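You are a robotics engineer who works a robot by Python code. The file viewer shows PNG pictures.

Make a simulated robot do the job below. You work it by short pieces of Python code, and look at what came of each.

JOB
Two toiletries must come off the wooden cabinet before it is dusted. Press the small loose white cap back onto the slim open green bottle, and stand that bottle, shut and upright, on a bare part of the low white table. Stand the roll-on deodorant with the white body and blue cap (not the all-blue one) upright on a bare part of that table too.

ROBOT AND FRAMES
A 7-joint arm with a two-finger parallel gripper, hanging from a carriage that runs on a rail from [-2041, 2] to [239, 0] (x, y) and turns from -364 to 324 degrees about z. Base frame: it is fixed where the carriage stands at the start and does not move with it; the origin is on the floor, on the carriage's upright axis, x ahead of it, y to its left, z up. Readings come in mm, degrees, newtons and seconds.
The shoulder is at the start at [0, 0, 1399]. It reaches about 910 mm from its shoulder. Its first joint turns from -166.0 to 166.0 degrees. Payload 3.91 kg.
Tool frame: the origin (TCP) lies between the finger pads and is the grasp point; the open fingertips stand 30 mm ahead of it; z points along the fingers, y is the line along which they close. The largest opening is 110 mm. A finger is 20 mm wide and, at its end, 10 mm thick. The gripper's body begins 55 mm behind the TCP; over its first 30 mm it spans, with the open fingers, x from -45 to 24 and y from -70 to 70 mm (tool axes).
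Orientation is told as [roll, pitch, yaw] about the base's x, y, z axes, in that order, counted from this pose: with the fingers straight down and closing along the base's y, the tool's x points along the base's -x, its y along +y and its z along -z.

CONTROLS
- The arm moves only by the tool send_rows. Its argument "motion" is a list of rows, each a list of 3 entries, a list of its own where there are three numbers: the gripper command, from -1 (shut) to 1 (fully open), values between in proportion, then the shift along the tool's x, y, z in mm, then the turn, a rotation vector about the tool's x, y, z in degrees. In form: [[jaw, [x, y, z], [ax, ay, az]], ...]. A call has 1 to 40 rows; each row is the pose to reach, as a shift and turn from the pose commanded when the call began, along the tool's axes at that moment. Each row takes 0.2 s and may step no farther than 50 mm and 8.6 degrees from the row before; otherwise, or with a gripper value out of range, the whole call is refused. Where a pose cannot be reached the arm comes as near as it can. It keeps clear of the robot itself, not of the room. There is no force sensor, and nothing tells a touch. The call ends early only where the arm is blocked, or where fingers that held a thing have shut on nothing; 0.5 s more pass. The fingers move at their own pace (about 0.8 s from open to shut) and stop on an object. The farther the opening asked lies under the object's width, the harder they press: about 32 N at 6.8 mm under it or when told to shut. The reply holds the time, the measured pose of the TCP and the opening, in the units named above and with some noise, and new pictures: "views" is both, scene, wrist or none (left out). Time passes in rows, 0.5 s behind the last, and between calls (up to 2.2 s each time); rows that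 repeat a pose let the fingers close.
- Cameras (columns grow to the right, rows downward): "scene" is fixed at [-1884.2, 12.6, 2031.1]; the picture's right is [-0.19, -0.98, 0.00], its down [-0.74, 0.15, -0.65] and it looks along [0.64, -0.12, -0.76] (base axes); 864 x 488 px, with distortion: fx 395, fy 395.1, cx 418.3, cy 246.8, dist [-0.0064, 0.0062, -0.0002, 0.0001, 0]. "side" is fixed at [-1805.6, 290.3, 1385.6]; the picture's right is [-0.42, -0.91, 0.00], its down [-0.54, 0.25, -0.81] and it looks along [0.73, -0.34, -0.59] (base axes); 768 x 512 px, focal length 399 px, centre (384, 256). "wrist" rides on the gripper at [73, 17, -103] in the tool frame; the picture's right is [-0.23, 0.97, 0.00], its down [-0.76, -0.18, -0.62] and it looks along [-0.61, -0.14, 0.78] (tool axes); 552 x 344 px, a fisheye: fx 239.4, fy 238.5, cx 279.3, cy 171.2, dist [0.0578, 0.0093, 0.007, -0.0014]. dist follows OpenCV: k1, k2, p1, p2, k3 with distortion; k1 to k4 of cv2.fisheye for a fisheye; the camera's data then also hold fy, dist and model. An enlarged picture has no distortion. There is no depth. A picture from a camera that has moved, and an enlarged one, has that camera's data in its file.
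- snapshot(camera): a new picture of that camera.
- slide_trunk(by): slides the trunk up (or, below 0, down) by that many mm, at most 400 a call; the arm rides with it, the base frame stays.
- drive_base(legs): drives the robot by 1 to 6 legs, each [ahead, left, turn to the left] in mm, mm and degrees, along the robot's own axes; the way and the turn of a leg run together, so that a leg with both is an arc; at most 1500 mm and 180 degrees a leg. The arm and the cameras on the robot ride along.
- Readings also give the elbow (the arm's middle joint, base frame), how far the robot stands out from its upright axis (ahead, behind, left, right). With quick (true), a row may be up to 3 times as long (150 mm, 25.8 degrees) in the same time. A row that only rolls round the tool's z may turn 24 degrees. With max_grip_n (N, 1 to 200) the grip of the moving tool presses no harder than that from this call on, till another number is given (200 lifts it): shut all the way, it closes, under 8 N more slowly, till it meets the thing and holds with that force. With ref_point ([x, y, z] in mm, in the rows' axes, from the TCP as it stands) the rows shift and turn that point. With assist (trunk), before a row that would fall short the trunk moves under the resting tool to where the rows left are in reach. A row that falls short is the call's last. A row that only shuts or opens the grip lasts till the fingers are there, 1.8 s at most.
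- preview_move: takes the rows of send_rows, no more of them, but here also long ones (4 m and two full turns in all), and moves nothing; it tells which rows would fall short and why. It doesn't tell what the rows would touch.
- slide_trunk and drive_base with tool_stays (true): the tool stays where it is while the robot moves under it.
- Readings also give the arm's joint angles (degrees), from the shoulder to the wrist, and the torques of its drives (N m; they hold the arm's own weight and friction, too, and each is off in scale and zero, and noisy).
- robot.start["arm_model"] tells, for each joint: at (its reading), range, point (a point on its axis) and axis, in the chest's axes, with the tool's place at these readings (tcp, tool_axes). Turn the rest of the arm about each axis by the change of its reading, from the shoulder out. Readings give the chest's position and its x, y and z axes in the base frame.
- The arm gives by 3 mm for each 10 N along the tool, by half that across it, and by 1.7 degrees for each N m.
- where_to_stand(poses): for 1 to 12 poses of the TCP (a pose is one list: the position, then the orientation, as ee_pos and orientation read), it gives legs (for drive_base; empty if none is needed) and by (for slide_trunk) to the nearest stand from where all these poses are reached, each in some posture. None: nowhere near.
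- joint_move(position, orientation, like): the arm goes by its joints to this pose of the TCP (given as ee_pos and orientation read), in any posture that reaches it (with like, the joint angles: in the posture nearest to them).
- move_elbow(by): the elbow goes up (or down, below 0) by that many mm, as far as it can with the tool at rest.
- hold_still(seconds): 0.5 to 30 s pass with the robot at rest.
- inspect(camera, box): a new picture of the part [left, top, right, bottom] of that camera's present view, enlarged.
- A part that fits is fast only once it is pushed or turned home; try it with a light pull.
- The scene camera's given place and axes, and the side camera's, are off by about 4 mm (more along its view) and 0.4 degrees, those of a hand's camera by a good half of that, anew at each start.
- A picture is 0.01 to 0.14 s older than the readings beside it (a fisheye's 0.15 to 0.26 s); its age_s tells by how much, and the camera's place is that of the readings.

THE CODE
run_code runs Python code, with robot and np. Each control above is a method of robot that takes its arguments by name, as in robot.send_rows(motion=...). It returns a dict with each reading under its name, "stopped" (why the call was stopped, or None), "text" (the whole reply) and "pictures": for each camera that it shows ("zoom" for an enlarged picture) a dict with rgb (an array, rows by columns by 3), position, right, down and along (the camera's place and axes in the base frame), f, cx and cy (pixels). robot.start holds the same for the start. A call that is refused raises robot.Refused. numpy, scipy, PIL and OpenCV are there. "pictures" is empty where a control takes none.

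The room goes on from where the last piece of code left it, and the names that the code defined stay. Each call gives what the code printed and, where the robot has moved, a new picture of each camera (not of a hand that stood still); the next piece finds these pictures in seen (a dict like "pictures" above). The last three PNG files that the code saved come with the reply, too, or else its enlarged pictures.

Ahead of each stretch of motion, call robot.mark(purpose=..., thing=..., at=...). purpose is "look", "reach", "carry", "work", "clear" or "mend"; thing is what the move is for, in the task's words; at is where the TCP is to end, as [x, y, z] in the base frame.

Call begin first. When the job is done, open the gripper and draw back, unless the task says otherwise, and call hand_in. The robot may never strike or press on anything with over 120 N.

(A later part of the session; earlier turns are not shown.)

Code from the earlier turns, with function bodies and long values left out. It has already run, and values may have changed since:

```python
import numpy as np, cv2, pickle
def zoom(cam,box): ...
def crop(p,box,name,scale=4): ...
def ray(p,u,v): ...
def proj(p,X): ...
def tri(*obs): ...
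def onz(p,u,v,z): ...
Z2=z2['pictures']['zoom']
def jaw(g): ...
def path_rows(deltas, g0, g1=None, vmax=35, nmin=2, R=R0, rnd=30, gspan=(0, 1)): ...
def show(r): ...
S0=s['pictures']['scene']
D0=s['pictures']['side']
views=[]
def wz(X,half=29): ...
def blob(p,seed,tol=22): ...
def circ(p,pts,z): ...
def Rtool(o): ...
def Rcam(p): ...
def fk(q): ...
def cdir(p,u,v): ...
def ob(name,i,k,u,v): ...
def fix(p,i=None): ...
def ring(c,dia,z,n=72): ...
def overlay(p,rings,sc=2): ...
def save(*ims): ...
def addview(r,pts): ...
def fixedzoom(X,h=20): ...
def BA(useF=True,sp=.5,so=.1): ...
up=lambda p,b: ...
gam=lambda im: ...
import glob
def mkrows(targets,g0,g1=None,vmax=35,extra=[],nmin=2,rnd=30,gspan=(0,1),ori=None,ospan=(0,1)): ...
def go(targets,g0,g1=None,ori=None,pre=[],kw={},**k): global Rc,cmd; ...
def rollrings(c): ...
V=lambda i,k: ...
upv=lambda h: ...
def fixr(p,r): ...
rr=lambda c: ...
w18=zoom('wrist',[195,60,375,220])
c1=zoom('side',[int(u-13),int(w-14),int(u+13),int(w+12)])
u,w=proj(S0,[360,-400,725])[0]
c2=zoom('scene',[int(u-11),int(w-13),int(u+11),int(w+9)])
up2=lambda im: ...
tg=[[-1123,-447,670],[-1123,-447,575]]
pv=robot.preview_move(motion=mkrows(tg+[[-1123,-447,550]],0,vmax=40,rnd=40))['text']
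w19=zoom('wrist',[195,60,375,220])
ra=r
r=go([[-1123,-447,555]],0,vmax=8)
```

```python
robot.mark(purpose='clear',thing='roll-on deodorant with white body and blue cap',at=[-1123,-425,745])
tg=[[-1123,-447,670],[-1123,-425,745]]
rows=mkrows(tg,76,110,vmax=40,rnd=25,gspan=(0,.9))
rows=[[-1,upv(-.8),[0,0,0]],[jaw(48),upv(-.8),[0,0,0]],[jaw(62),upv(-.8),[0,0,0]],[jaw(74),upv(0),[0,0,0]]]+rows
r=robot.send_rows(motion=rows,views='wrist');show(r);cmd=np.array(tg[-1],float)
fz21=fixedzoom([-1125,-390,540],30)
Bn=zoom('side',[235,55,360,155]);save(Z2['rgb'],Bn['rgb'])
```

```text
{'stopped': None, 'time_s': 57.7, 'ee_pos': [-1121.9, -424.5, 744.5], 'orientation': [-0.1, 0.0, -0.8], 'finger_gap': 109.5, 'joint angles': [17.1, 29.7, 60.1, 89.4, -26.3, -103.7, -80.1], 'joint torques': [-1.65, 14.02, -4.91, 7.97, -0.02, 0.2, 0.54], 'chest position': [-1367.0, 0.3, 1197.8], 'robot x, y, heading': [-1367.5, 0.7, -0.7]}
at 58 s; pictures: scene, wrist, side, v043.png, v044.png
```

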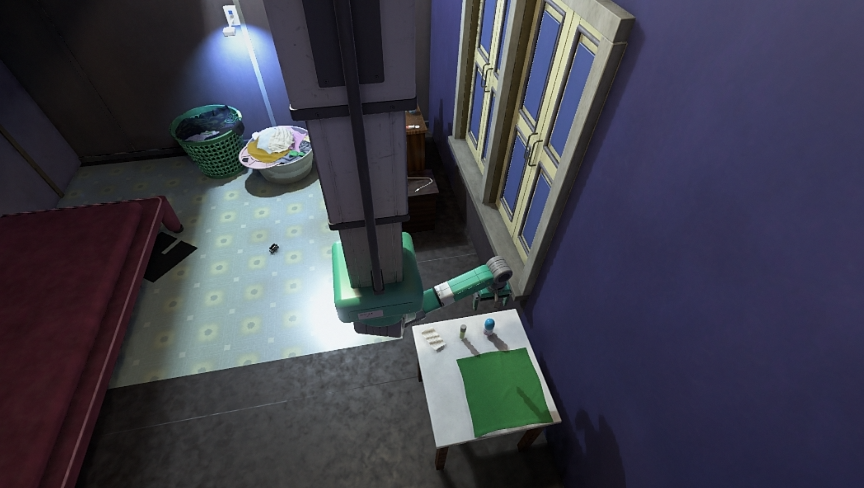

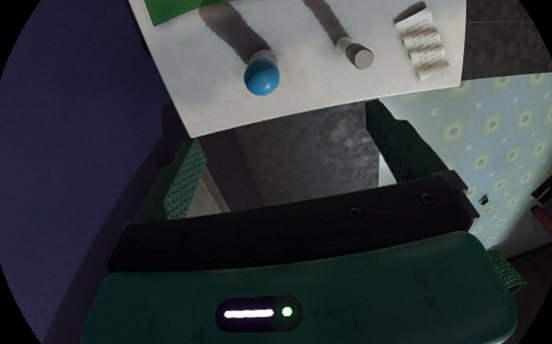

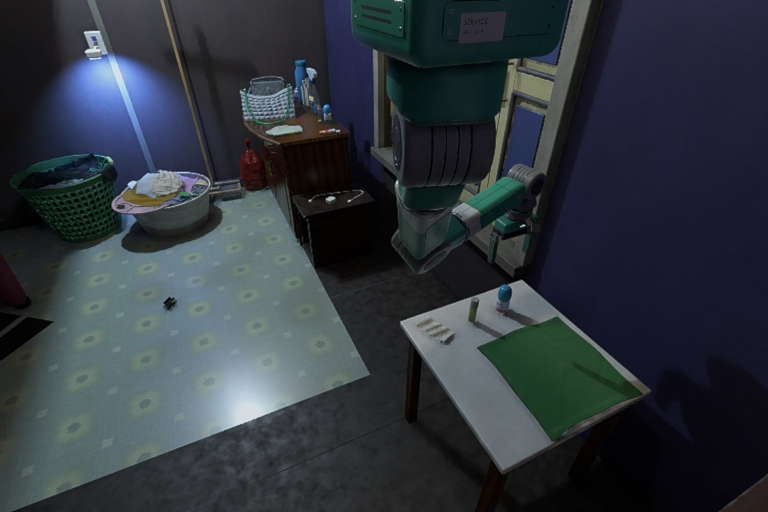

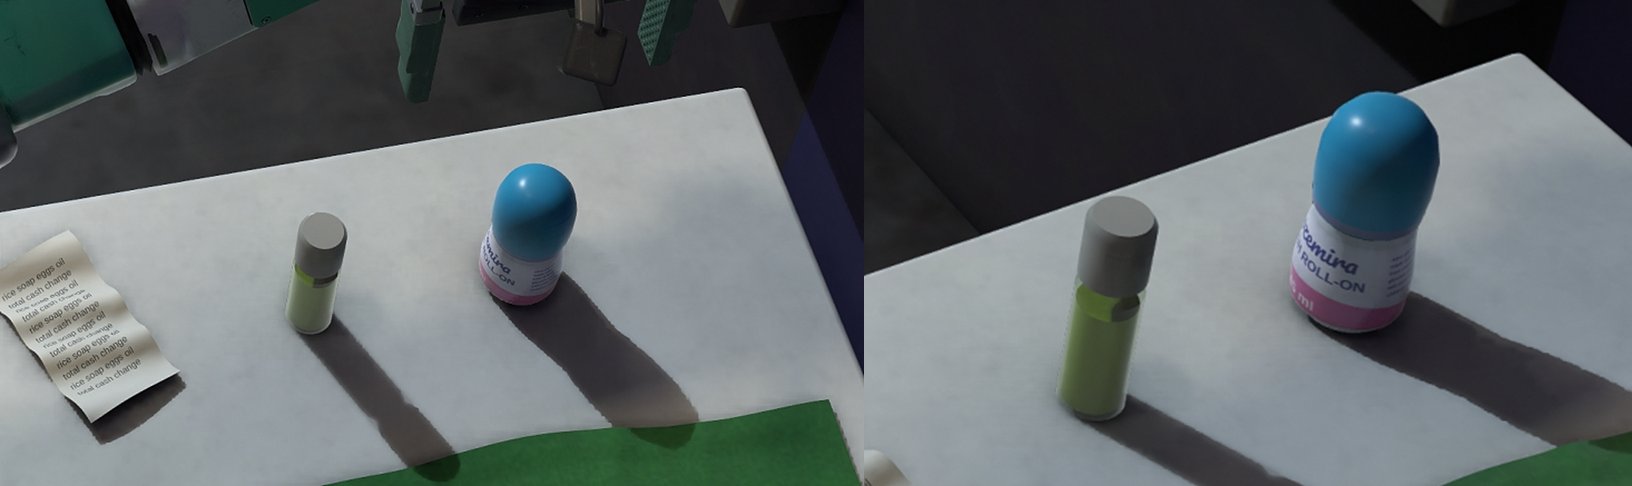

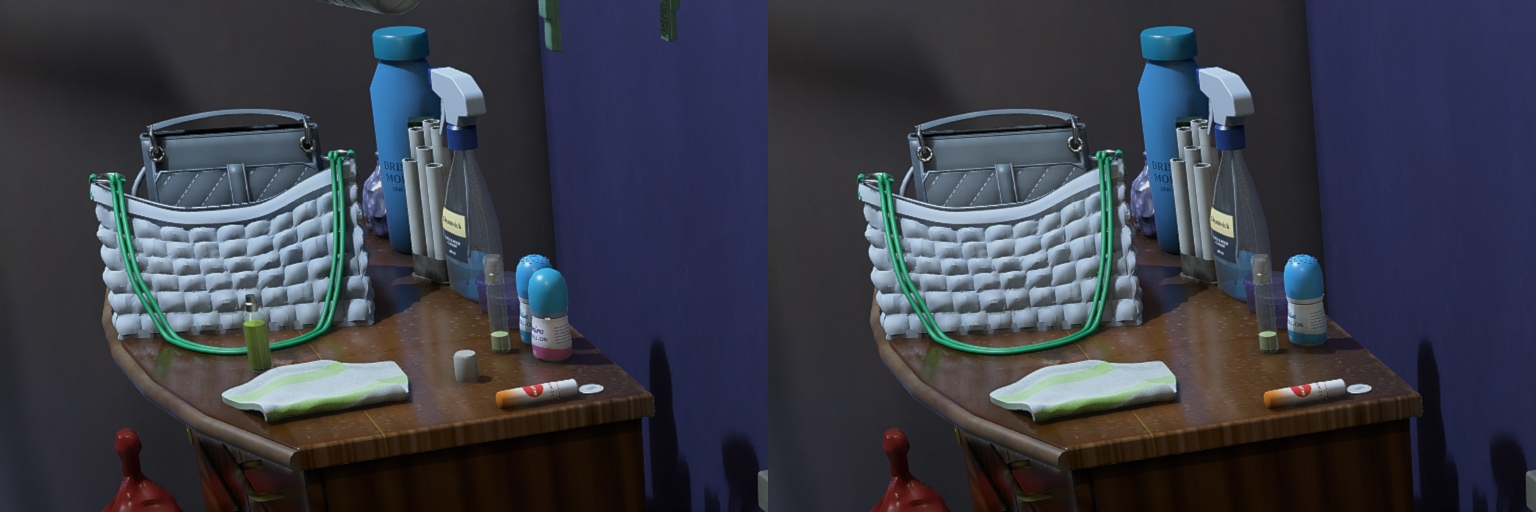

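Request:
hand_in()

```text
Handed in.
```

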